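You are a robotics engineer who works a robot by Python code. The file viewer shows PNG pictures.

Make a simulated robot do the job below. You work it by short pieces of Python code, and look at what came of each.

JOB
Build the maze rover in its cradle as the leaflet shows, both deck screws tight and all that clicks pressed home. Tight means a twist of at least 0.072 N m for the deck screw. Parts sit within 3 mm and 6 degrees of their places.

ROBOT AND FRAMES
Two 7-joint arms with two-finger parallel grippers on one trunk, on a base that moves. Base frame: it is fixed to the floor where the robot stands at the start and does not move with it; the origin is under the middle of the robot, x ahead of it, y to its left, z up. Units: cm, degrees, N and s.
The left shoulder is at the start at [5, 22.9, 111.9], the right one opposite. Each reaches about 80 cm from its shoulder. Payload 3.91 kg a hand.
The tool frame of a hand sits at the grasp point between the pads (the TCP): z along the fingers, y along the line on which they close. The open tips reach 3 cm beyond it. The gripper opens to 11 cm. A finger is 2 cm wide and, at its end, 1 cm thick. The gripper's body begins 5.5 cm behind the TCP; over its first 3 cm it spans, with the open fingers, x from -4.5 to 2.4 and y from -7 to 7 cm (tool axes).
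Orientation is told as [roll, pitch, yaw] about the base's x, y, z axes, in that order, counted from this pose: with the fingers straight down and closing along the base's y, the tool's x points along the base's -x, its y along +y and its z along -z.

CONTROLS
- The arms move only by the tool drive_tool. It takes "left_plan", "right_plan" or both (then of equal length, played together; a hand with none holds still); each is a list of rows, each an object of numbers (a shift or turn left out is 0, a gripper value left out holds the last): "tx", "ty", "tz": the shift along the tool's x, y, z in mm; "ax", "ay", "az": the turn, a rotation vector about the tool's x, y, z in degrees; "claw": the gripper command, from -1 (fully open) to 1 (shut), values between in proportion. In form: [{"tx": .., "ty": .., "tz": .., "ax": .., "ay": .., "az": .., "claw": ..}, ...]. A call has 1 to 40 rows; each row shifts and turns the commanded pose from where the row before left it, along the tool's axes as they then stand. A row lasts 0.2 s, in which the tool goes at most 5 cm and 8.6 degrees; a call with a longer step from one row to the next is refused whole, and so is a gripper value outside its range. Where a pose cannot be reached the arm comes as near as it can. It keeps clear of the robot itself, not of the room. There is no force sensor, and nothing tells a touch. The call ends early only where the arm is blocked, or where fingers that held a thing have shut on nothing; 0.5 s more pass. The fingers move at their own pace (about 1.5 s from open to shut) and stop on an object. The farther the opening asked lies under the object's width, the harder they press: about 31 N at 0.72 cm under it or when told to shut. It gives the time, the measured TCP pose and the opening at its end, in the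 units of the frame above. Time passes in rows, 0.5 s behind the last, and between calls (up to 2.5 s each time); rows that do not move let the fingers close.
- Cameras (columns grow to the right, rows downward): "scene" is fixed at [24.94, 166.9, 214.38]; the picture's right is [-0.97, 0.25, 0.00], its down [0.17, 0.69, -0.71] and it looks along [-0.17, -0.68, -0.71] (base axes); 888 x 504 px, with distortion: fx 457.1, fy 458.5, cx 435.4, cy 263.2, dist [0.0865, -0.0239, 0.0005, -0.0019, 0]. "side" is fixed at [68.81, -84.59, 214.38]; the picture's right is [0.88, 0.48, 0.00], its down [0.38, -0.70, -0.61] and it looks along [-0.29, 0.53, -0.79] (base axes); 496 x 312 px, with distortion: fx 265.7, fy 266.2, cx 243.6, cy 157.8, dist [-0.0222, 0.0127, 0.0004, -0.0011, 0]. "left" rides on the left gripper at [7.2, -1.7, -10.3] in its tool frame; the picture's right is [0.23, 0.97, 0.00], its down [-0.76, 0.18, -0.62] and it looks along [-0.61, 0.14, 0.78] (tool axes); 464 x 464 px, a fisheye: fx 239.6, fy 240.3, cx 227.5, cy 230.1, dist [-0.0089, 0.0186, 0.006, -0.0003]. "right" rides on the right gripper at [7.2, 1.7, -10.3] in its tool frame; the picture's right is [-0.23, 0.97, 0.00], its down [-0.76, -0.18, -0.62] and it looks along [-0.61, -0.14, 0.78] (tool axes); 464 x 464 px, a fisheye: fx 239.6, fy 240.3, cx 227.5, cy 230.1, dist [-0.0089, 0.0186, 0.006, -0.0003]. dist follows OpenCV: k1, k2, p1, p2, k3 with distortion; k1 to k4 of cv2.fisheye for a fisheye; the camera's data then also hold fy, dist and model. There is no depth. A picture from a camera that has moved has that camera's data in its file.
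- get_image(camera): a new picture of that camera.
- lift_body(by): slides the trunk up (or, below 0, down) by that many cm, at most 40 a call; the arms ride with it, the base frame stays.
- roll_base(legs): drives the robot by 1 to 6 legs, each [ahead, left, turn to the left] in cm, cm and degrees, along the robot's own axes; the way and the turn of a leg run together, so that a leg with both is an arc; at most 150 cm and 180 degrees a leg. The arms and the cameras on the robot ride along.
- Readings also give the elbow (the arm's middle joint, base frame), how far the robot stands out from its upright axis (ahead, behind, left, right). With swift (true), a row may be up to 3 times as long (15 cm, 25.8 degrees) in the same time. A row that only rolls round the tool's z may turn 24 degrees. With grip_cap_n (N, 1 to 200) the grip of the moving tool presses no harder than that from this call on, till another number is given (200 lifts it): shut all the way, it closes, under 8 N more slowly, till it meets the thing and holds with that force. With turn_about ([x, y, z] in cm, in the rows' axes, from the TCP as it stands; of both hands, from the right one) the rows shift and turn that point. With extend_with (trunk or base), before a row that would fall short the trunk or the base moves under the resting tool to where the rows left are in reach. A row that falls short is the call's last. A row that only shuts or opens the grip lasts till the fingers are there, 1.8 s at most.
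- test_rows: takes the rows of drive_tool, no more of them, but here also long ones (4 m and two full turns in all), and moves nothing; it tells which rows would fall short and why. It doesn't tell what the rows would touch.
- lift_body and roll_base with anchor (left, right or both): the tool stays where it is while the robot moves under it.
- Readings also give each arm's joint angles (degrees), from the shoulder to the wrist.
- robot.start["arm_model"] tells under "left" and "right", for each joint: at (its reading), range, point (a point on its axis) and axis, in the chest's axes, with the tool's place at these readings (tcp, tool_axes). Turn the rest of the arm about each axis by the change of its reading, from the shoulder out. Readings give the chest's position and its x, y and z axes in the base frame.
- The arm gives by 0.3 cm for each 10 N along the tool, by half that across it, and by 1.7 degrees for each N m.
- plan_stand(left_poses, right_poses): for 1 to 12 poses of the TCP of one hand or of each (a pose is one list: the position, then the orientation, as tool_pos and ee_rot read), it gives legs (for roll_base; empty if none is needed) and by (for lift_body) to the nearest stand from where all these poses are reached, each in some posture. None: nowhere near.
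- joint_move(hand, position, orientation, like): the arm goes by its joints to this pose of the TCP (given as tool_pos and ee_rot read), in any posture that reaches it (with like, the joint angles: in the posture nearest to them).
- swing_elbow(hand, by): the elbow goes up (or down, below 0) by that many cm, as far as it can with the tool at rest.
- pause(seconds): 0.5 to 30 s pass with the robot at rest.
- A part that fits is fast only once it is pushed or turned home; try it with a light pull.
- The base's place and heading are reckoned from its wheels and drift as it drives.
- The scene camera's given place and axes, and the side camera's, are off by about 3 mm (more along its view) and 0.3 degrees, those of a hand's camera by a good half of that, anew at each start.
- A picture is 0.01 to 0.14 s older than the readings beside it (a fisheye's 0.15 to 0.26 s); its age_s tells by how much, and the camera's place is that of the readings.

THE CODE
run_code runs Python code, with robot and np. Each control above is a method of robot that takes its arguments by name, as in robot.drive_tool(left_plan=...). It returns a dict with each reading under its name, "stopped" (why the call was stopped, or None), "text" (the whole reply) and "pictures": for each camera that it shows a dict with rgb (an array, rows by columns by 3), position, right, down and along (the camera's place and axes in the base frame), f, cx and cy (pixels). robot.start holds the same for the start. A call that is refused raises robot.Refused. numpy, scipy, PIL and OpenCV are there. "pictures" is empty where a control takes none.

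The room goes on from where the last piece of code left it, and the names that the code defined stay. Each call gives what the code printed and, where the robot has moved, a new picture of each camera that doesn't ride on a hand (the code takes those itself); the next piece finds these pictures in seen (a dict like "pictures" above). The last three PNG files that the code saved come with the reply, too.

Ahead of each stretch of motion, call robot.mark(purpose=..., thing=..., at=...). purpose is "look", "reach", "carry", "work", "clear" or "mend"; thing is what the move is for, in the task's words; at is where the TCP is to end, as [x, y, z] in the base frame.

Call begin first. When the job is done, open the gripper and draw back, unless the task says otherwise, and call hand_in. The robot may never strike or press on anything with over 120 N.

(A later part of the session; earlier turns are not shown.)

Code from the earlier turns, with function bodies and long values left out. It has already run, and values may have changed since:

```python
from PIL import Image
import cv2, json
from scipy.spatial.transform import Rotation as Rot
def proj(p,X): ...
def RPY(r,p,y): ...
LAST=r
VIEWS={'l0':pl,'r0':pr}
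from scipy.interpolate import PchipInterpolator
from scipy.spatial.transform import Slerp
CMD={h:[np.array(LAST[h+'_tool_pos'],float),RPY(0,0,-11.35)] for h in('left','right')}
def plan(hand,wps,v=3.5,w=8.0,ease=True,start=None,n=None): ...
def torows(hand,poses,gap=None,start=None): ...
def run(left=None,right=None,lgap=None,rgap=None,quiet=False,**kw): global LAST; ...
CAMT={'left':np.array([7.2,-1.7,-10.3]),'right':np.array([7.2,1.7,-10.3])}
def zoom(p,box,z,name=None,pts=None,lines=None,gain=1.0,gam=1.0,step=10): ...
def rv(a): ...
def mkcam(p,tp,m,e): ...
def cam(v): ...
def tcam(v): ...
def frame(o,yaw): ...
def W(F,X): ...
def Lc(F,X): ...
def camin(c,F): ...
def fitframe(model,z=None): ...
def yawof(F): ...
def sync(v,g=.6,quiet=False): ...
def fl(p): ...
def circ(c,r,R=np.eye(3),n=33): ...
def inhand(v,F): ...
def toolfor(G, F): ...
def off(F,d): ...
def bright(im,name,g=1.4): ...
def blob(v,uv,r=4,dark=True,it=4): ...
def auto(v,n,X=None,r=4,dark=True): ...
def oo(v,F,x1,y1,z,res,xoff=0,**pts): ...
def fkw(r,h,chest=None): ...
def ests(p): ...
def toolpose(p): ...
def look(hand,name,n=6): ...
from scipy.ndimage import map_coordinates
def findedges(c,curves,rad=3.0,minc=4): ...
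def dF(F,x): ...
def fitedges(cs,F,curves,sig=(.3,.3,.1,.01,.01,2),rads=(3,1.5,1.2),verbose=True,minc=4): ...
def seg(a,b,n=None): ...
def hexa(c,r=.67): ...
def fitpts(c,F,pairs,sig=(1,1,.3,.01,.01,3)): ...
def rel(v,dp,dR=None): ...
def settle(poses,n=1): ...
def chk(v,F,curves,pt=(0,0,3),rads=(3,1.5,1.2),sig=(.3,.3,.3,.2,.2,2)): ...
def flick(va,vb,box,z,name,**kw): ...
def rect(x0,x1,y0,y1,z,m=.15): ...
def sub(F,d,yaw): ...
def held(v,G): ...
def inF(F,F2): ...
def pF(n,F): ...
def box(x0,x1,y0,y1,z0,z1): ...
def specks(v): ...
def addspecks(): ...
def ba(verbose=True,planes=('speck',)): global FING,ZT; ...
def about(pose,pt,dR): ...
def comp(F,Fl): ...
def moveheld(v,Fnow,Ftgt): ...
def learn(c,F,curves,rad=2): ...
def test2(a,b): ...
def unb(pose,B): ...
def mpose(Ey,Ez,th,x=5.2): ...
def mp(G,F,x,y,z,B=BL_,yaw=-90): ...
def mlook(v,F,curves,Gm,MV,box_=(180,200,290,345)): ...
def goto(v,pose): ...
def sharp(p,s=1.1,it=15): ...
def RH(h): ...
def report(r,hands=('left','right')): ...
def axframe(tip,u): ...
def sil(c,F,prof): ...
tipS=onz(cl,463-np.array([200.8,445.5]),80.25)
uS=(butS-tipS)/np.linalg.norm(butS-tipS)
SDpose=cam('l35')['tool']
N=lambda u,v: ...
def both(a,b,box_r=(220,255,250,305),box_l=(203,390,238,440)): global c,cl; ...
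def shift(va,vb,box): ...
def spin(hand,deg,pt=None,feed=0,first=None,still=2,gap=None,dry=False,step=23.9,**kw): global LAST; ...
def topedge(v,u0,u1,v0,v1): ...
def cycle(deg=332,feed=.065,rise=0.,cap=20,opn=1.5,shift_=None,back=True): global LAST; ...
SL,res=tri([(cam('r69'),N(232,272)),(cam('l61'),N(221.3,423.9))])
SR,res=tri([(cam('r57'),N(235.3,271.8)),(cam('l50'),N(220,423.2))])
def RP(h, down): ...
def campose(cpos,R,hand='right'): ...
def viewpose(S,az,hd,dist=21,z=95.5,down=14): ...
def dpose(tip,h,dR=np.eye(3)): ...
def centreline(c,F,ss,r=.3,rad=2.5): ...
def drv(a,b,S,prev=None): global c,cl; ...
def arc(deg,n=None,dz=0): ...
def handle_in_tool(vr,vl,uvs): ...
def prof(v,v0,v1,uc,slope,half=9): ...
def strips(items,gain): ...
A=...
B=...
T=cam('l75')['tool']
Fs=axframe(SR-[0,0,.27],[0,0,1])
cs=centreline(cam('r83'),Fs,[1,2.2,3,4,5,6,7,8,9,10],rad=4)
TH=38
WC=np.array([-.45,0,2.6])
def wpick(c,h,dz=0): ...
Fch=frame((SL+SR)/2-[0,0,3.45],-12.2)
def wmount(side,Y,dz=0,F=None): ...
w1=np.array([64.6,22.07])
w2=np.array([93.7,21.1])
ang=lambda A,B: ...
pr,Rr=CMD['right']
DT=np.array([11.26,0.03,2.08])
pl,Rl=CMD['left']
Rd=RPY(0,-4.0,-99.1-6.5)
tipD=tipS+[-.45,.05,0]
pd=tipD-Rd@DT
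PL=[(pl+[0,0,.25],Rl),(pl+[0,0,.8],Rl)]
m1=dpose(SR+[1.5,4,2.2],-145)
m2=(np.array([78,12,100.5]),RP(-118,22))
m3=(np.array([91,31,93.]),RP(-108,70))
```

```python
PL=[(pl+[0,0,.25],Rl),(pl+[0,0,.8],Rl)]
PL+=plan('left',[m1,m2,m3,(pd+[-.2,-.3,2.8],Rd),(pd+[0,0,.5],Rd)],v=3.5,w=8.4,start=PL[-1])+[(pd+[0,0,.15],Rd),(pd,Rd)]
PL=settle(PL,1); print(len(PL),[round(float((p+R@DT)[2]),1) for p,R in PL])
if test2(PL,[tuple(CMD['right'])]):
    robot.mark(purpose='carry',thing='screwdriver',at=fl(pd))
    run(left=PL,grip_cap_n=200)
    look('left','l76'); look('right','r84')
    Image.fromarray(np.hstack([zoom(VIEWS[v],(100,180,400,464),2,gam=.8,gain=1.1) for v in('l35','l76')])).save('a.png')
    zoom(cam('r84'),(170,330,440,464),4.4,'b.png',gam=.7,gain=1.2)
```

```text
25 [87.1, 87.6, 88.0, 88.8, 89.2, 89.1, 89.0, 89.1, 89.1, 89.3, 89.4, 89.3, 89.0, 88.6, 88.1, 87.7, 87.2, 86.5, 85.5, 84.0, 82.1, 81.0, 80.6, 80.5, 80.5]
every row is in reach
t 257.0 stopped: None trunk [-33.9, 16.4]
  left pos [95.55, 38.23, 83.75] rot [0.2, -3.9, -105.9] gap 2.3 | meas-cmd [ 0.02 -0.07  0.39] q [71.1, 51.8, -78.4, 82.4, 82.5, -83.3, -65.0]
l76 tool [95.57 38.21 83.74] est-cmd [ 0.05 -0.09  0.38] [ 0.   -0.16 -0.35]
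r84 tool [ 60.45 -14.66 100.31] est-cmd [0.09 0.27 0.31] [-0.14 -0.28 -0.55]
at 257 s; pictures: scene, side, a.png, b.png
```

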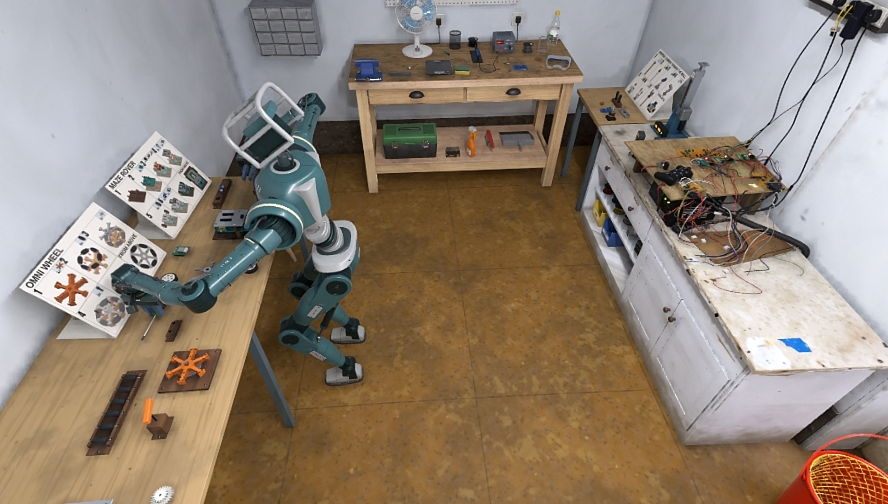

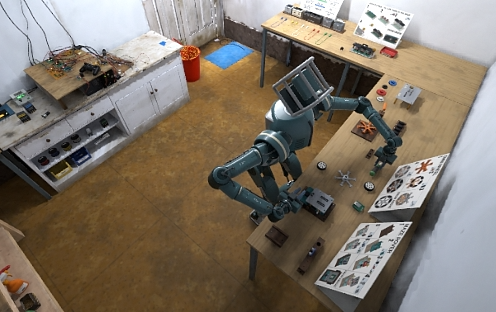

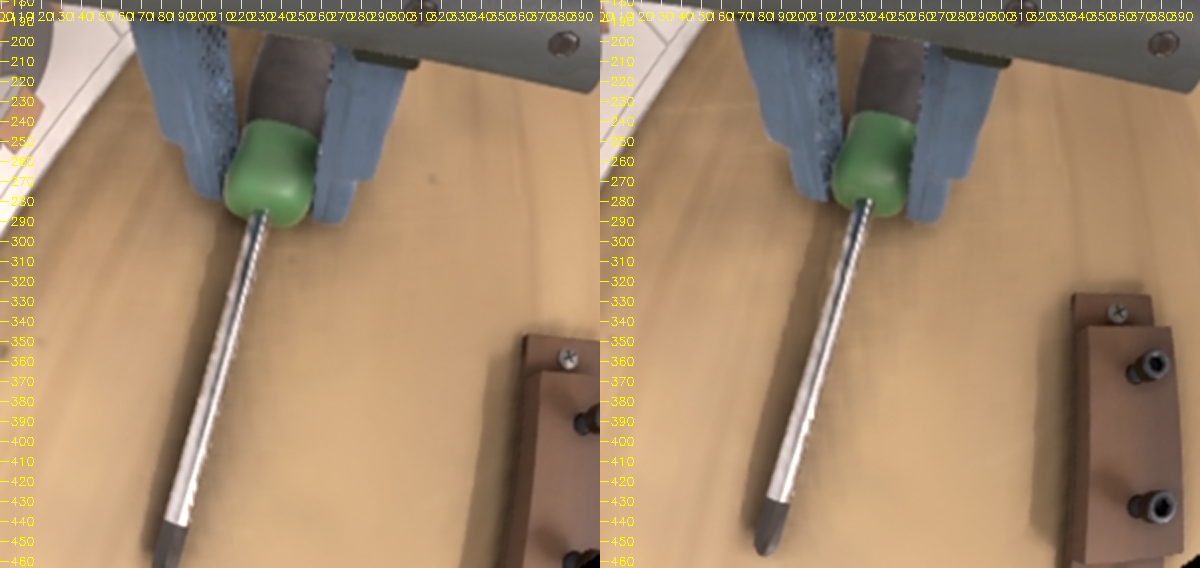

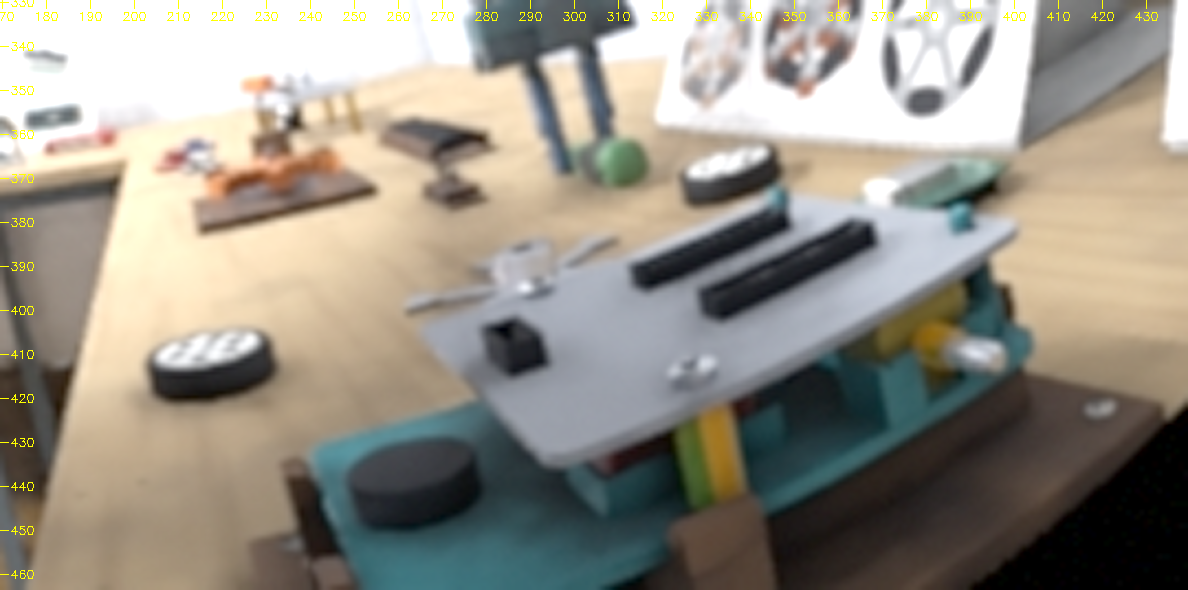

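```python
p,R=CMD['left']; y=R[:,1]; up=np.array([0,0,1.]); p=p+.2*up
PL=[(p,R),(p,R),(p+.55*y+.05*up,R),(p+1.1*y+.5*up,R),(p+1.65*y+1.05*up,R),(p+2.2*y+1.7*up,R),(p+2.3*y+3*up,R),(p+1.5*y+4.5*up-R[:,0]*.8,R)]
PL=settle(PL,1)
robot.mark(purpose='clear',thing='screwdriver',at=fl(PL[-1][0]))
run(left=PL,lgap={1:3.6})
look('left','l77'); cl=cam('l77'); Fs=axframe(tipS,uS)
Image.fromarray(np.hstack([zoom(cam(v),(120,170,380,464),2.3,gam=.8,gain=1.1,lines=sil(cam(v),Fs,[(0,0),(.6,.3),(10.4,.3),(10.5,1.3),(13,1.2),(16,1.6),(20,1.5)])) for v in('l34','l77')])).save('a.png')
pr,Rr=CMD['right']; pl,Rl=CMD['left']
for h in(78,40,10,-20,-60,120,150,180):
    a=wpick(w1,h,4); m=wmount(-1,9,3.5); print(h,ang(Rr,a[1]),ang(a[1],m[1]),end=' ')
    s1=Slerp([0,1],Rot.from_matrix([Rr,a[1]])); s2=Slerp([0,1],Rot.from_matrix([a[1],m[1]]))
    print(robot.test_rows(right_plan=torows('right',[(np.array([70,-5,98.]),s1(.4).as_matrix()),(np.array([69,12,93.]),s1(.85).as_matrix()),a,wpick(w1,h),wpick(w1,h,8),(np.array([70,-3,96.]),s2(.55).as_matrix()),m,wmount(-1,6.8)]))['text'][:150])
for h in(-102,-130,-160,-70):
    a=wpick(w2,h,4); m=wmount(1,9,3.5); print(h,ang(Rl,a[1]),ang(a[1],m[1]),end=' ')
    print(robot.test_rows(left_plan=torows('left',[a,wpick(w2,h),wpick(w2,h,8),m,wmount(1,6.8)]))['text'][:150])
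```

```text
t 259.3 stopped: None trunk [-33.9, 16.4]
  left pos [97.02, 37.03, 88.09] rot [0.2, -3.9, -105.9] gap 3.64 | meas-cmd [ 0.26 -0.1  -0.03] q [75.5, 49.3, -76.3, 80.1, 83.8, -89.0, -65.0]
l77 tool [96.99 37.08 88.12] est-cmd [ 0.24 -0.04  0.  ] [-0.01 -0.25 -0.3 ]
78 114 90 right hand would fall short: row 3, 4, 5, 6 (row 3: the arm would meet the robot's body; short by 12.3 cm and 15.0 degrees; another posture of the arm
40 117 96 right hand would fall short: row 2, 3, 4, 5, 6 (row 2: the arm would meet the robot's body; short by 0.7 cm and 2.0 degrees; another posture of the ar
10 125 108 right hand would fall short: row 2, 3, 4, 5, 6 (row 2: joint 2, 7 at its end (1 is at the shoulder); short by 13.0 cm and 41.0 degrees; another postur
-20 137 125 right hand would fall short: row 2, 3, 4, 5, 6 (row 2: joint 2, 7 at its end (1 is at the shoulder); short by 12.9 cm and 44.0 degrees; another postur
-60 156 151 right hand would fall short: row 2, 3, 4, 5, 6 (row 2: joint 2, 7 at its end (1 is at the shoulder); short by 11.3 cm and 44.0 degrees; another postur
120 120 97 right hand would fall short: row 3, 4, 5, 6 (row 3: joint 2, 6, 7 at its end (1 is at the shoulder); short by 2.7 cm and 4.0 degrees; another posture 
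150 129 110 right hand would fall short: row 3, 4, 5, 6 (row 3: the arm would meet the robot's body; short by 6.4 cm and 9.0 degrees; another posture of the arm r
180 141 127 right hand would fall short: row 3, 4, 5, 6 (row 3: the arm would meet the robot's body; short by 6.8 cm and 11.0 degrees; another posture of the arm 
-102 42 90 every row is in reach
-130 48 93 every row is in reach
-160 68 104 every row is in reach
-70 55 94 every row is in reach
at 259 s; pictures: scene, side, a.png
```

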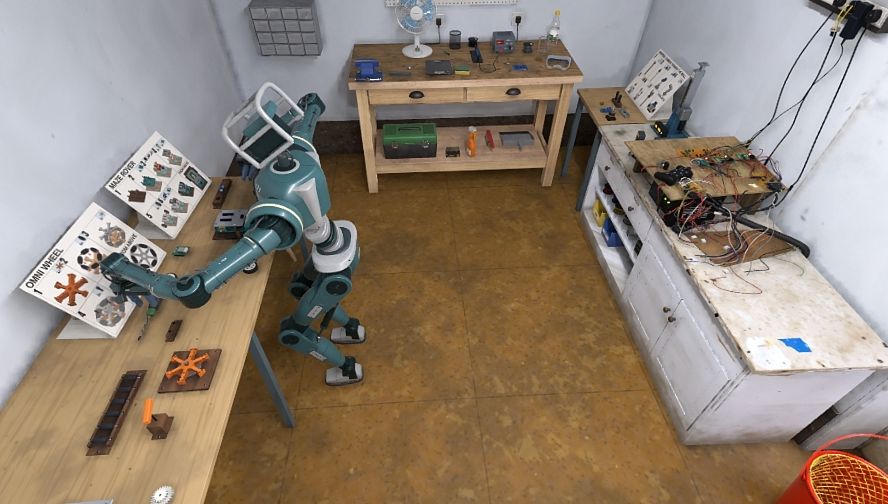

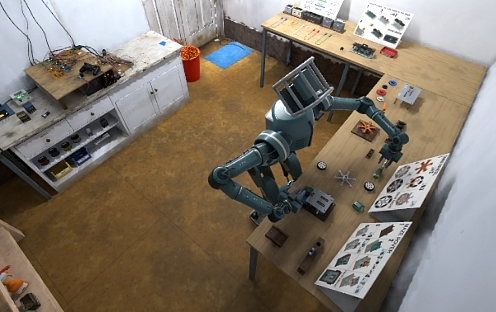

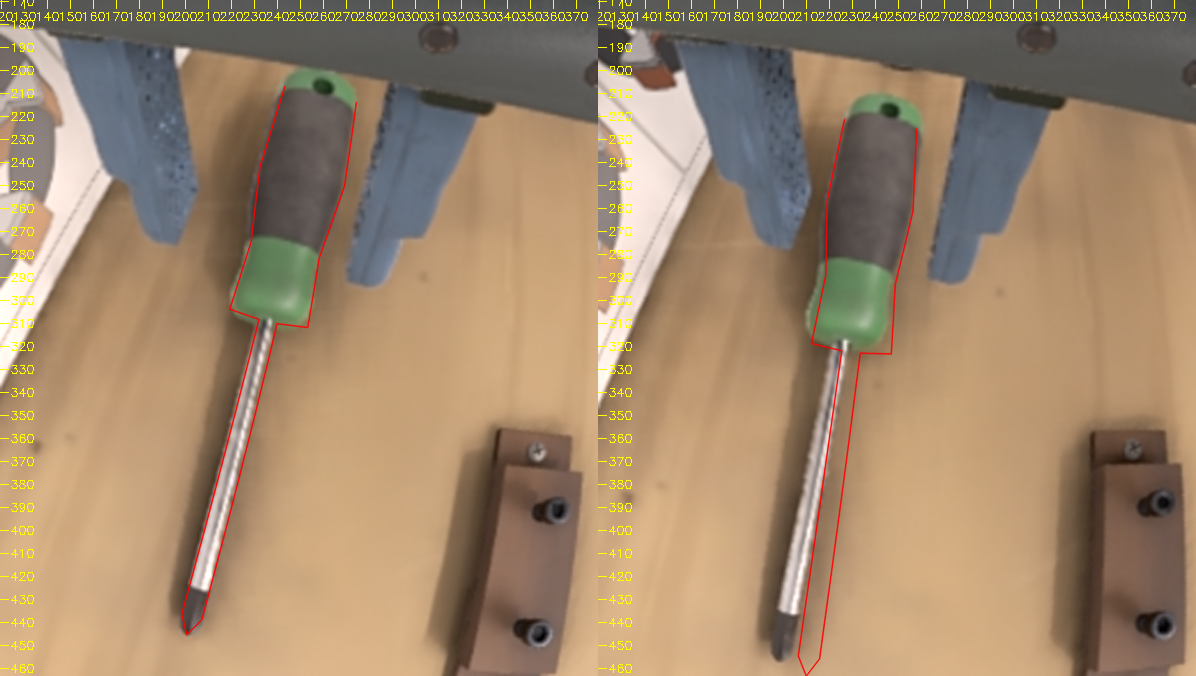

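```python
def hpath(p0,h0,d0,p1,h1,d1,via=(),n=6,e=1.):
    """waypoints with heading and dip interpolated"""
    Ps=np.array([p0,*via,p1],float); t=np.r_[0,np.cumsum(np.linalg.norm(np.diff(Ps,axis=0),axis=1))]; f=PchipInterpolator(t/t[-1],Ps)
    return [(f(s_),RP(h0+(h1-h0)*s_**e,d0+(d1-d0)*s_**e)) for s_ in np.linspace(0,1,n+1)[1:]]
for w,nm in((w1,'w1'),(w2,'w2')):
  for h in(78,110,140,170,200,230,260,290):
    a=wpick(w,h,4); m=wmount(-1,9,3.5); print(nm,h,end=' ')
    P=hpath(pr,75,14,a[0],h,128,[[72,0,96]])+[wpick(w,h),wpick(w,h,6)]+hpath(wpick(w,h,6)[0],h,128,m[0],78,38,[[73,0,96]])+[wmount(-1,6.8)]
    print(robot.test_rows(right_plan=torows('right',P),left_plan=torows('left',[(np.array([85,45,100.]),Rl)]*len(P)))['text'][:150])
for h in(-102,-60,-20,20,-140):
    a=wpick(w1,h,4); m=wmount(1,9,3.5); print(h,ang(Rl,a[1]),ang(a[1],m[1]),end=' ')
    print(robot.test_rows(left_plan=torows('left',[a,wpick(w1,h),wpick(w1,h,8),m,wmount(1,6.8)]))['text'][:150])
```

```text
w1 78 right hand would fall short: row 5, 6, 7, 8, 9 (row 5: the arm would meet the robot's body; short by 1.6 cm and 4.0 degrees; another posture of the ar
w1 110 right hand would fall short: row 6, 7, 8, 9 (row 6: joint 2, 7 at its end (1 is at the shoulder); short by 6.2 cm and 14.0 degrees; another posture of
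w1 140 right hand would fall short: row 6, 7, 8, 9 (row 6: the arm would meet the robot's body; short by 3.2 cm and 8.0 degrees; another posture of the arm r
w1 170 right hand would fall short: row 6, 7, 8, 9 (row 6: the arm would meet the robot's body; short by 4.6 cm and 12.0 degrees; another posture of the arm 
w1 200 right hand would fall short: row 6, 7, 8, 9 (row 6: the arm would meet the robot's body; short by 3.8 cm and 12.0 degrees; another posture of the arm 
w1 230 every row is in reach
w1 260 every row is in reach
w1 290 every row is in reach
w2 78 right hand would fall short: row 6, 7, 8, 9 (row 6: joint 2 at its end (1 is at the shoulder); short by 8.0 cm and 18.0 degrees; another posture of th
w2 110 right hand would fall short: row 6, 7, 8, 9 (row 6: joint 2 at its end (1 is at the shoulder); short by 5.9 cm and 14.0 degrees; another posture of th
w2 140 right hand would fall short: row 6, 7, 8 (row 6: joint 2 at its end (1 is at the shoulder); short by 1.4 cm and 4.0 degrees; another posture of the ar
w2 170 every row is in reach
w2 200 every row is in reach
w2 230 every row is in reach
w2 260 every row is in reach
w2 290 right hand would fall short: row 6, 7, 8 (row 6: the arm is stretched; short by 0.4 cm and 2.0 degrees; another posture of the arm reaches the last po
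-102 42 90 every row is in reach
-60 61 97 every row is in reach
-20 94 116 every row is in reach
20 129 140 every row is in reach
-140 54 96 left hand would fall short: row 1, 3, 4 (row 1: the arm would meet the robot's body; short by 0.6 cm and 1.0 degrees; another posture of the arm reach
at 259 s; pictures: scene, side
```

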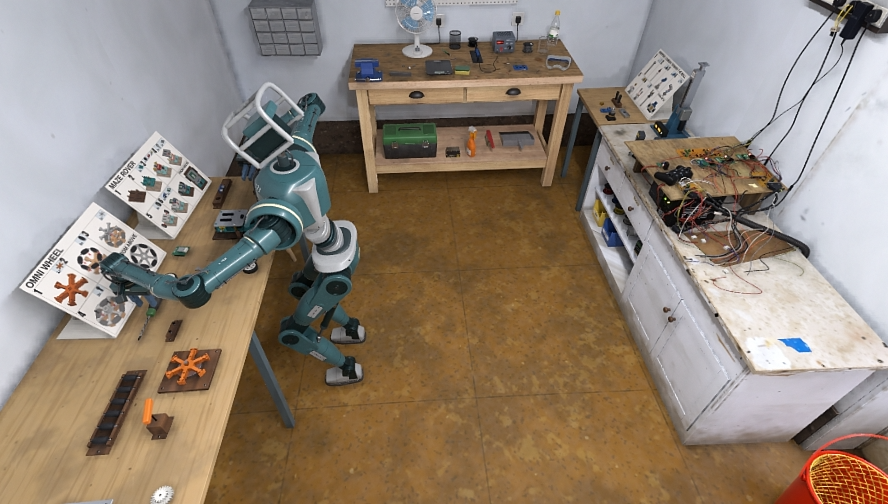

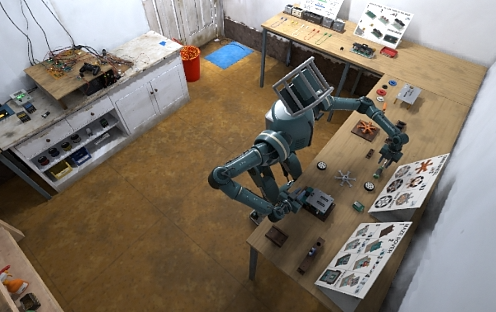

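```python
def handpts(hand,gap):
    g=gap/2; P=[[x,s_*y,z] for x in(-1,1) for s_ in(1,-1) for y,z in((g,3),(g+1,3),(g+1.7,1),(g+2,-5.5))]
    P+=[[x,y,z] for x in(-2.6,2.6) for y in(-8.5,-4,0,4,8.5) for z in(-5.5,-10)]+[[-4.6,y,z] for y in(-2,2) for z in(-5.5,-9.5)]
    P+=[CAMT[hand]+np.array(d)*2.2 for d in np.r_[np.eye(3),-np.eye(3),[[.7,0,.7],[.7,0,-.7]]]]+[[4.5*np.cos(t),4.5*np.sin(t),z] for t in np.arange(8)*.785 for z in(-13,-19,-23)]
    return np.array(P,float)
OB=lambda:[(Fch,(-3.4,8.3,-5.5,5.5,-4,4.2),'deck'),(Fch,(-8,9,-6.5,6.5,-4,1.5),'cradle'),(frame([80,20,80],0),(-5.5,5.5,-5.5,5.5,0,2.8),'star'),(frame([77.5,-33.5,80],-12),(-2,2,-10,10,0,4.6),'rack'),(frame([58,-31.5,80],0),(-6,6,-6,6,0,2.2),'block'),(frame([92,5,80],0),(-3.5,3.5,-3.5,3.5,0,1.6),'board'),(frame([89,46,80],0),(-2,2,-5,5,0,3.5),'rack2'),(frame([0,0,80],0),(0,200,-100,100,-5,0),'table'),((np.array([97.3,4.8,80]),rv([0,0,-13.25])@rv([0,30,0])),(0,1,0,43,0,32),'omni'),((np.array([84,-43.9,80]),rv([0,0,-16.3])@rv([0,30,0])),(0,1,0,42.5,0,32),'maze')]
def clear(hand,poses,gap,extra=None):
    H=handpts(hand,gap)
    if extra is not None: H=np.r_[H,extra]
    out={}
    for F,b,nm in OB():
        b=np.array(b).reshape(3,2); d=[]
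        for T in poses:
            X=Lc(F,W(T,H)); d.append(np.linalg.norm(np.maximum(np.maximum(b[:,0]-X,X-b[:,1]),0),axis=1).min())
        if min(d)<4: out[nm]=(round(float(min(d)),1),int(np.argmin(d)))
    print(hand,'clearances',out)
aR=wpick(w1,240,3); aL=wpick(w2,-118,3)
PR=settle(plan('right',hpath(pr,75,14,aR[0],240,128,[[69,0,97],[68,16,91]],n=8),v=3.5,w=8.5),2)
PL=plan('left',[(np.array([94.5,28,89]),RP(-111,108)),aL],v=3)
clear('right',PR+[wpick(w1,240)],7); clear('left',PL+[wpick(w2,-118)],7); print(len(PR),len(PL)); test2(PL+[wpick(w2,-118)],PR+[wpick(w1,240)])
```

```text
right clearances {'table': (0.2, 28)}
left clearances {'star': (2.9, 8), 'rack2': (3.8, 0), 'table': (0.2, 8), 'omni': (2.9, 8)}
28 8
every row is in reach
at 259 s; pictures: scene, side
```

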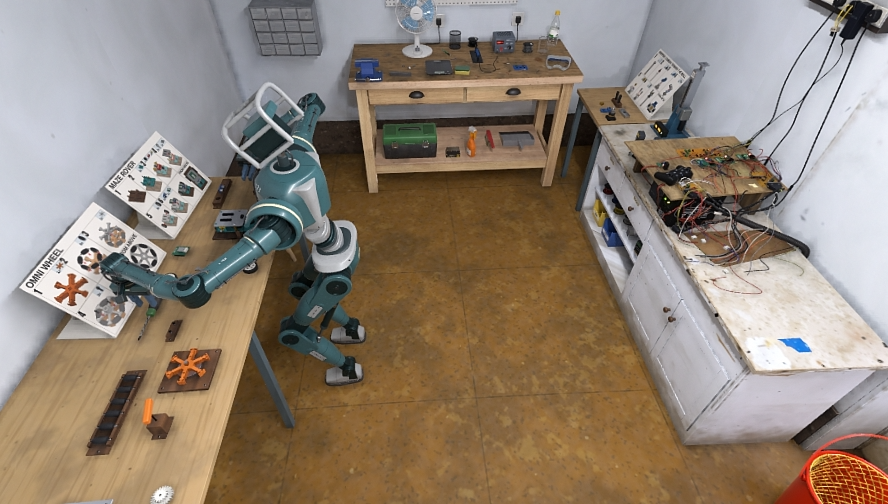

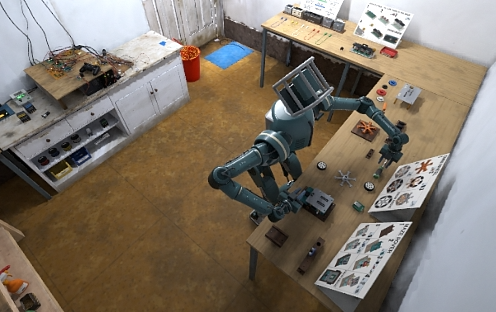

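```python
PL=plan('left',[(np.array([94.5,28,89]),RP(-111,108)),aL],v=3,n=16)
robot.mark(purpose='reach',thing='wheels',at=fl(wpick(w1,240)[0]))
run(left=PL,right=PR,lgap={3:7.2},rgap={8:7.2})
look('right','r85',10); look('left','l78',10); print(LAST['left_elbow'],LAST['right_elbow'])
def wl(c_,z=81.75): return [circ([c_[0],c_[1],z],r_) for r_ in(2.8,2.15)]
Image.fromarray(np.hstack([zoom(cam(v),(150,190,320,360),3.6,gam=.8,gain=1.1,lines=wl(w)) for v,w in(('l78',w2),('r85',w1))])).save('a.png')
Image.fromarray(np.hstack([zoom(cam(v),(185,215,285,315),6,gam=.7,gain=1.0) for v,w in(('l78',w2),('r85',w1))])).save('b.png')
```

```text
t 265.0 stopped: None trunk [-33.9, 16.4]
  left pos [93.34, 20.06, 86.27] rot [-0.4, 38.2, -118.2] gap 7.23 | meas-cmd [0.23 0.06 0.04] q [83.9, 12.3, -101.2, 76.5, 61.9, -105.6, -42.1]
  right pos [64.2, 21.21, 86.58] rot [0.1, 37.9, -120.2] gap 7.24 | meas-cmd [0.22 0.22 0.35] q [74.0, 14.8, -103.2, 133.6, -144.2, 65.4, 57.1]
r85 tool [64.28 21.28 86.55] est-cmd [0.3  0.29 0.32] [-0.11 -0.02 -0.24]
l78 tool [93.3  20.01 86.23] est-cmd [ 0.19  0.01 -0.  ] [0.31 0.12 0.01]
[79.07, 37.71, 108.13] [66.63, -17.86, 103.02]
at 265 s; pictures: scene, side, a.png, b.png
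```

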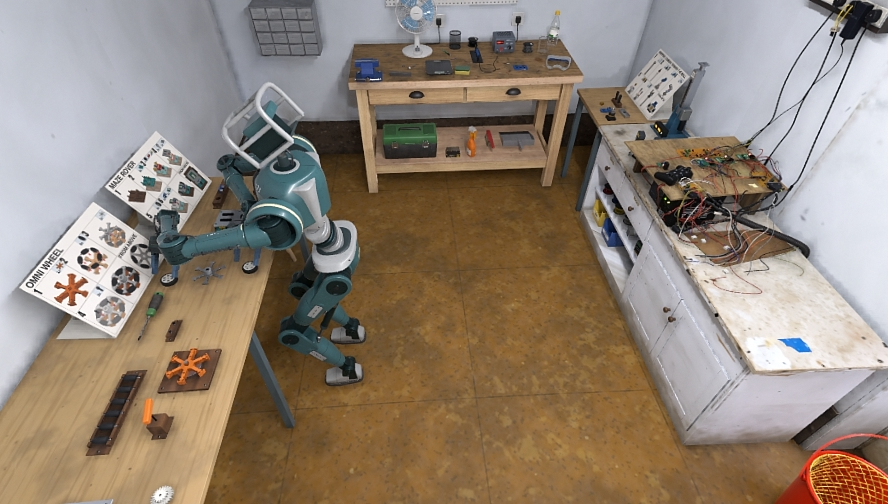

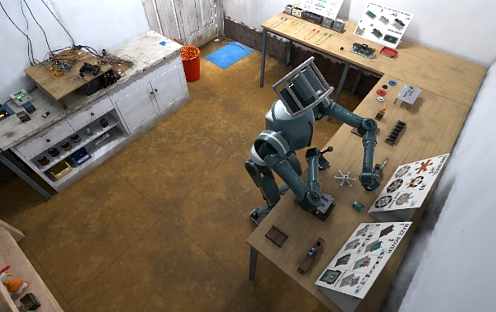

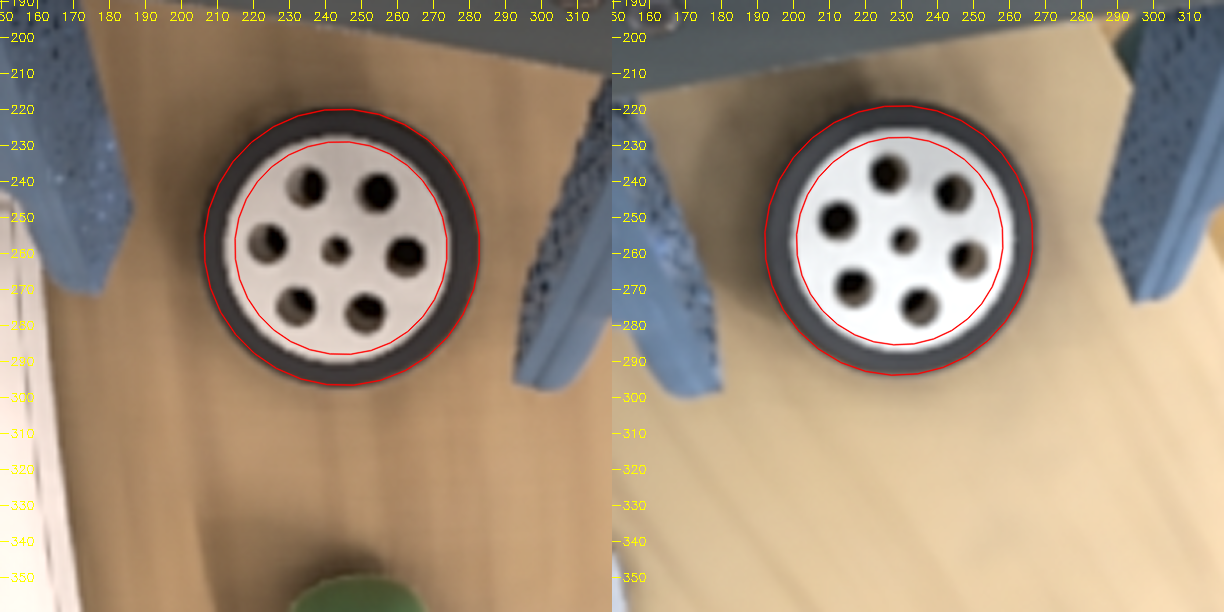

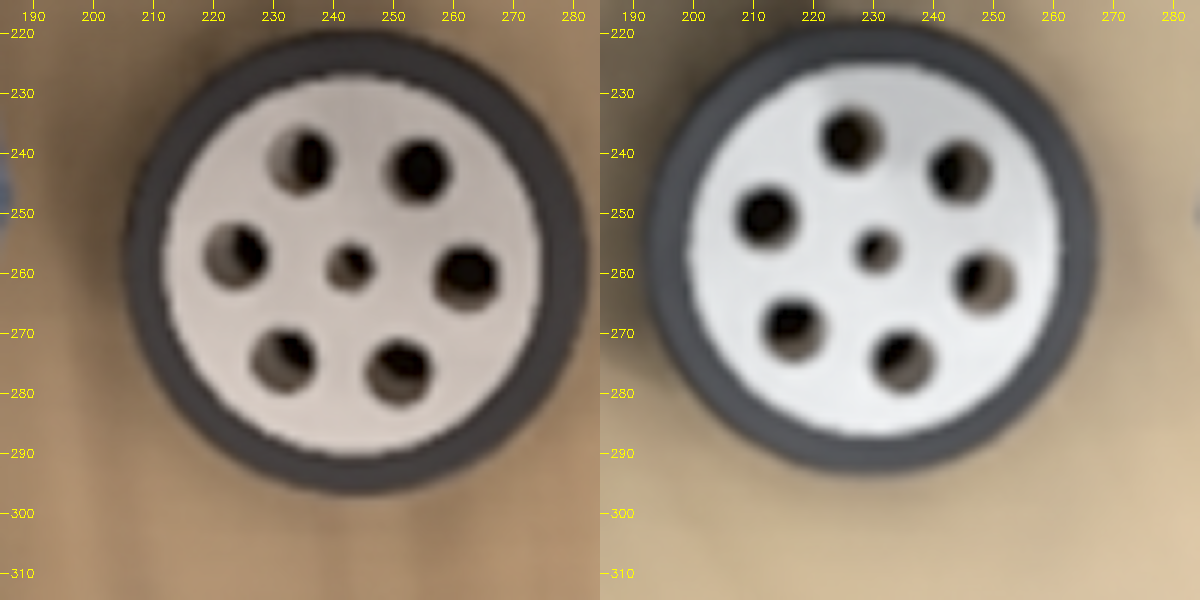

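```python
WH=[circ([0,0,0],2.28,n=49)]
FW={}
for h,v,w in(('left','l78',w2),('right','r85',w1)):
    FW[h]=fitedges(cam(v),frame([*w,81.7],0),WH,sig=(.3,.3,.5,.01,.01,.01)); pF(h,FW[h])
tL=goto('l78',wpick(FW['left'][0],-118,.1)); tR=goto('r85',wpick(FW['right'][0],240,.1))
robot.mark(purpose='reach',thing='wheels',at=fl(tR[0]))
run(left=settle(plan('left',[tL],v=1.2),2),right=settle(plan('right',[tR],v=1.2),2))
look('right','r86',10); look('left','l79',10)
FW2={}
for h,v in(('left','l79'),('right','r86')):
    FW2[h]=fitedges(cam(v),FW[h],WH,sig=(.3,.3,.5,.01,.01,.01),rads=(5,2,1.2)); pF(h,FW2[h]); G_=inhand(v,FW2[h]); print('  mid in tool',W(G_,[0,0,-.85]).round(2),G_[1][:,2].round(3))
Image.fromarray(np.hstack([zoom(cam(v),(150,190,320,360),3.6,gam=.8,gain=1.1,lines=[W(FW2[h],WH[0])]) for h,v in(('left','l79'),('right','r86'))])).save('a.png')
```

```text
fit [ 0.09  0.01 -0.01  0.   -0.   -0.  ] n 49 med 0.08 inl 1.0
left [93.79 21.11 81.69] [ 0. -0. -0.]
fit [-0.06  0.01  0.17  0.    0.    0.  ] n 49 med 0.08 inl 1.0
right [64.54 22.08 81.87] [0. 0. 0.]
t 266.5 stopped: None trunk [-33.9, 16.4]
  left pos [93.06, 20.09, 83.39] rot [0.5, 37.9, -117.6] gap 7.23 | meas-cmd [0.05 0.09 0.06] q [81.1, 12.1, -102.3, 75.6, 59.9, -103.0, -40.7]
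  right pos [63.94, 20.97, 83.15] rot [0.0, 37.8, -120.4] gap 7.24 | meas-cmd [0.32 0.26 0.15] q [70.3, 15.7, -107.5, 131.5, -150.4, 63.0, 57.3]
r86 tool [63.92 20.95 83.14] est-cmd [0.3  0.23 0.14] [-0.26  0.05 -0.61]
l79 tool [93.12 20.12 83.4 ] est-cmd [0.11 0.13 0.07] [ 0.06 -0.19  0.03]
fit [ 0.05 -0.01  0.07  0.   -0.    0.  ] n 49 med 0.1 inl 1.0
left [93.84 21.1  81.76] [ 0. -0. -0.]
  mid in tool [-0.59  0.16  2.7 ] [ 0.615  0.007 -0.789]
fit [-0.08  0.04 -0.2  -0.    0.    0.  ] n 49 med 0.07 inl 1.0
right [64.47 22.12 81.67] [0. 0. 0.]
  mid in tool [-0.4  -0.12  2.62] [ 0.613  0.    -0.79 ]
at 267 s; pictures: scene, side, a.png
```

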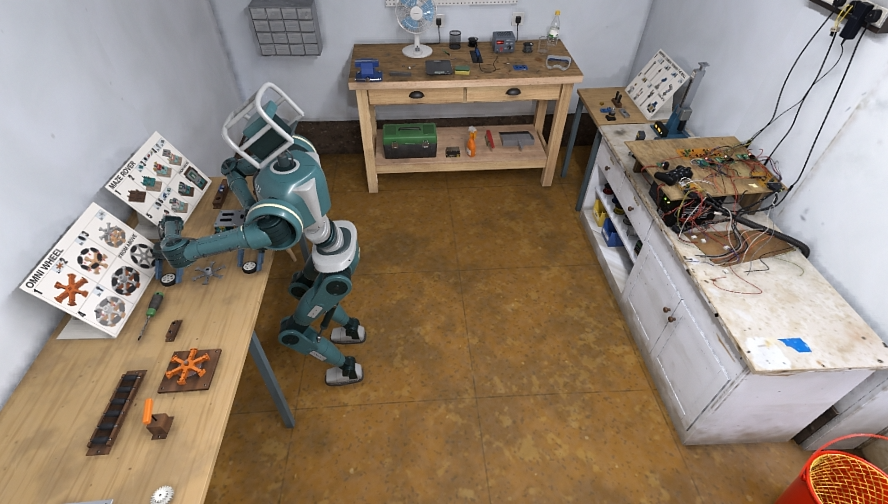

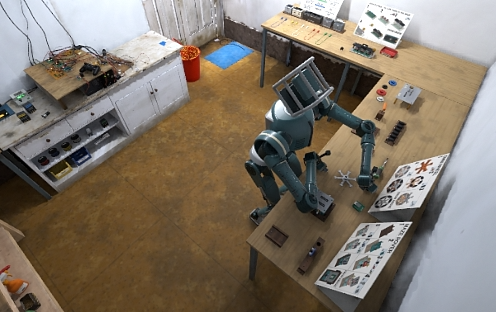

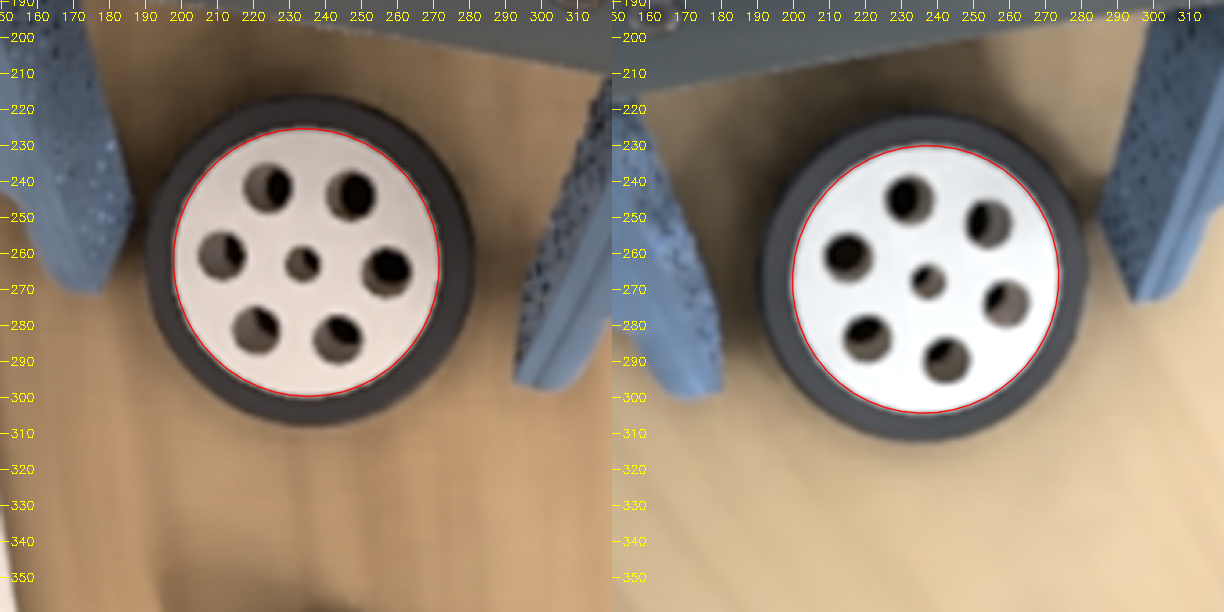

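```python
pL1=rel('l79',cam('l79')['tool'][1]@np.array([-.12,.08,.08])); pR1=tuple(CMD['right'])
run(left=[pL1,pL1,pL1],right=[pR1,pR1,pR1],lgap={1:0},rgap={1:0},grip_cap_n=200)
look('right','r87',10); look('left','l80',10)
def wheelfit(v,G0,tilt=.01):
    tc=tcam(v); G_=fitedges(tc,G0,WH,sig=(.3,.3,.3,.01,.01,.01),rads=(4,2,1.2),verbose=False)
    # find the hole phase
    best=max(np.arange(0,60,2.),key=lambda a:-sum(map_coordinates(tc['rgb'].mean(2),proj(tc,W(G_,circ([1.4*np.cos(np.radians(a+60*k)),1.4*np.sin(np.radians(a+60*k)),0],.3,n=9)))[:,::-1].T,order=1).sum() for k in range(6)))
    M=[circ([1.4*np.cos(np.radians(best+60*k)),1.4*np.sin(np.radians(best+60*k)),0],.41,n=17) for k in range(6)]+[circ([0,0,0],.3,n=13)]
    G2=fitedges(tc,G_,M,sig=(.3,.3,.003,tilt,tilt,3),rads=(2,1.2,1.2)); return (G2[0],G_[1]),[W(G2,m) for m in M]
GW={}; ims=[]
for h,v in(('left','l80'),('right','r87')):
    GW[h],M=wheelfit(v,inhand(v,FW2[h])); pF(h,held(v,GW[h])); print('  mid in tool',W(GW[h],[0,0,-.85]).round(2),GW[h][1][:,2].round(3))
    ims.append(zoom(tcam(v),(170,200,300,330),4.6,gam=.8,gain=1.1,lines=M))
Image.fromarray(np.hstack(ims)).save('a.png')
```

```text
t 267.6 stopped: None trunk [-33.9, 16.4]
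  left pos [92.94, 19.92, 83.26] rot [0.5, 37.9, -117.6] gap 5.68 | meas-cmd [-0.12  0.    0.07] q [81.0, 11.8, -102.3, 75.1, 59.8, -102.9, -40.8]
  right pos [63.98, 20.93, 83.14] rot [-0.1, 38.2, -120.1] gap 5.67 | meas-cmd [0.36 0.22 0.14] q [70.2, 16.2, -107.6, 131.5, -150.7, 62.2, 56.8]
r87 tool [63.94 20.88 83.19] est-cmd [0.32 0.17 0.19] [ 0.16 -0.08 -0.22]
l80 tool [93.1  20.   83.29] est-cmd [0.04 0.08 0.1 ] [ 0.06 -0.16 -0.  ]
fit [ 0.    0.    0.    0.   -0.   -0.19] n 115 med 0.15 inl 1.0
left [93.74 21.14 81.76] [ 0. -0. -0.]
  mid in tool [-0.44  0.01  2.69] [ 0.614  0.006 -0.789]
fit [0.   0.01 0.   0.   0.   0.  ] n 115 med 0.1 inl 1.0
right [64.56 22.02 81.75] [0. 0. 0.]
  mid in tool [-0.41 -0.03  2.61] [ 0.619 -0.002 -0.785]
at 268 s; pictures: scene, side, a.png
```

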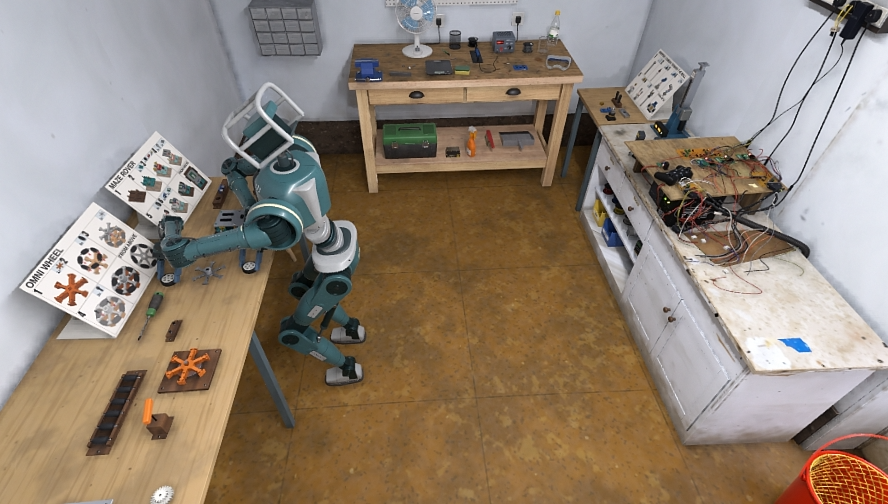

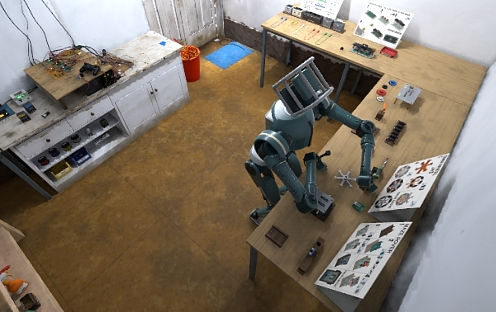

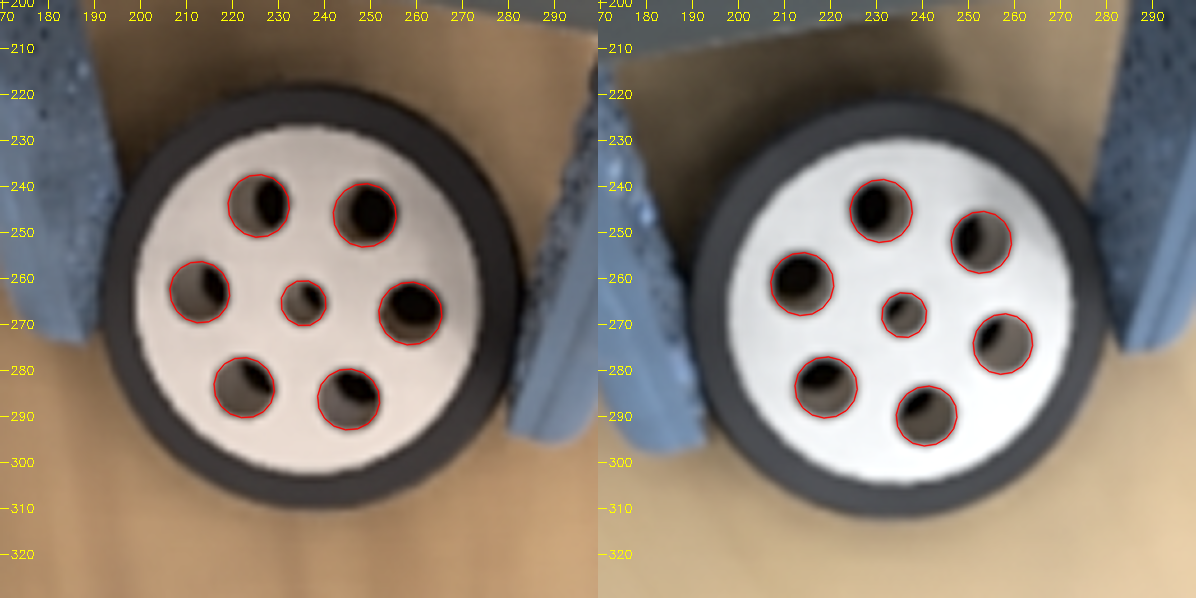

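```python
SIDE={'left':1,'right':-1}
def wpose(h,Y,dz=0,F=None,X=5.2,Z=1.5):
    F=F or Fch; s_=SIDE[h]; R=RP(yawof(F)-90*s_,TH); a=R@GW[h][1][:,2]; b=F[1][:,1]*s_
    R=Rot.from_rotvec(np.cross(a,b)).as_matrix()@R
    return (W(F,[X,s_*Y,Z+dz])-R@GW[h][0],R)
pl,Rl=CMD['left']; pr,Rr=CMD['right']
mR=wpose('right',10.3,4.4); mR=(mR[0]-[.2,.2,.2],mR[1]); mL=wpose('left',10.3,4.6); mL=(mL[0]-[.1,.1,0],mL[1])
wr=hpath(pr+[0,0,3],240,128,mR[0],78,38,[[67,15,93],[72,0,96.5],[72,-11,95]],n=8)
PR=settle(plan('right',[(pr+[0,0,3],Rr)]+wr[:-1]+[mR],v=3.5,w=8.5),3)
wl_=hpath(pl+[0,0,3],-118,128,mL[0],-102,38,[[88,18,92]],n=4)
PL=[(pl,Rl)]*6+plan('left',[(pl+[0,0,3],Rl)]+wl_[:-1]+[mL],v=3,w=8,n=len(PR)-9)
ext=lambda h:W(GW[h],np.r_[circ([0,0,0],2.9,n=13),circ([0,0,-1.75],2.9,n=13)])
clear('right',PR[3:]+[wpose('right',7.65)],5.7,ext('right')); clear('left',PL[10:]+[wpose('left',7.65)],5.7,ext('left')); print(len(PR),len(PL))
clear('right',PR[3:],5.7,ext('right'))
print('hands apart',min(np.linalg.norm(W(a,handpts('left',6))[:,None]-W(b,handpts('right',6))[None],axis=2).min() for a,b in zip(settle(PL,3),PR)))
if test2(PL,PR):
    robot.mark(purpose='carry',thing='wheels',at=fl(wpose('right',7.65)[0]))
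    run(left=PL,right=PR)
    look('right','r88',10); look('left','l81',10); print(LAST['left_elbow'],LAST['right_elbow'])
    SH=lambda s_:[circ([5.2,s_*y,1.5],.28,rv([90,0,0]),n=13) for y in(5.87,7.22)]
    zoom(cam('l81'),(90,190,464,464),3,'a.png',gam=.7,gain=1.2,lines=[W(Fch,x) for x in SH(1)])
    zoom(cam('r88'),(0,190,374,464),3,'b.png',gam=.7,gain=1.2,lines=[W(Fch,x) for x in SH(-1)])
```

```text
right clearances {'deck': (0.4, 25), 'cradle': (0.0, 25), 'rack': (3.6, 25), 'table': (2.1, 25)}
left clearances {'deck': (0.4, 15), 'cradle': (0.0, 15), 'star': (2.0, 15), 'table': (2.1, 15)}
28 25
right clearances {'deck': (1.5, 18), 'cradle': (2.6, 20)}
hands apart 5.749270031941391
every row is in reach
t 273.3 stopped: None trunk [-33.9, 16.4]
  left pos [76.18, 6.41, 90.95] rot [0.4, -51.8, -102.2] gap 5.68 | meas-cmd [0.02 0.11 0.01] q [56.4, 34.4, -68.6, 113.3, 84.1, -52.5, -24.4]
  right pos [71.22, -16.7, 90.85] rot [0.2, -51.6, 77.4] gap 5.67 | meas-cmd [0.15 0.15 0.32] q [54.8, 80.8, -68.1, 107.3, -47.1, 62.1, 99.1]
r88 tool [ 71.25 -16.71  90.83] est-cmd [0.18 0.14 0.3 ] [-0.15  0.22 -0.2 ]
l81 tool [76.15  6.43 90.89] est-cmd [-0.01  0.13 -0.05] [ 0.26 -0.33 -0.15]
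[73.71, 50.55, 97.69] [39.34, -36.72, 108.33]
at 273 s; pictures: scene, side, a.png, b.png
```

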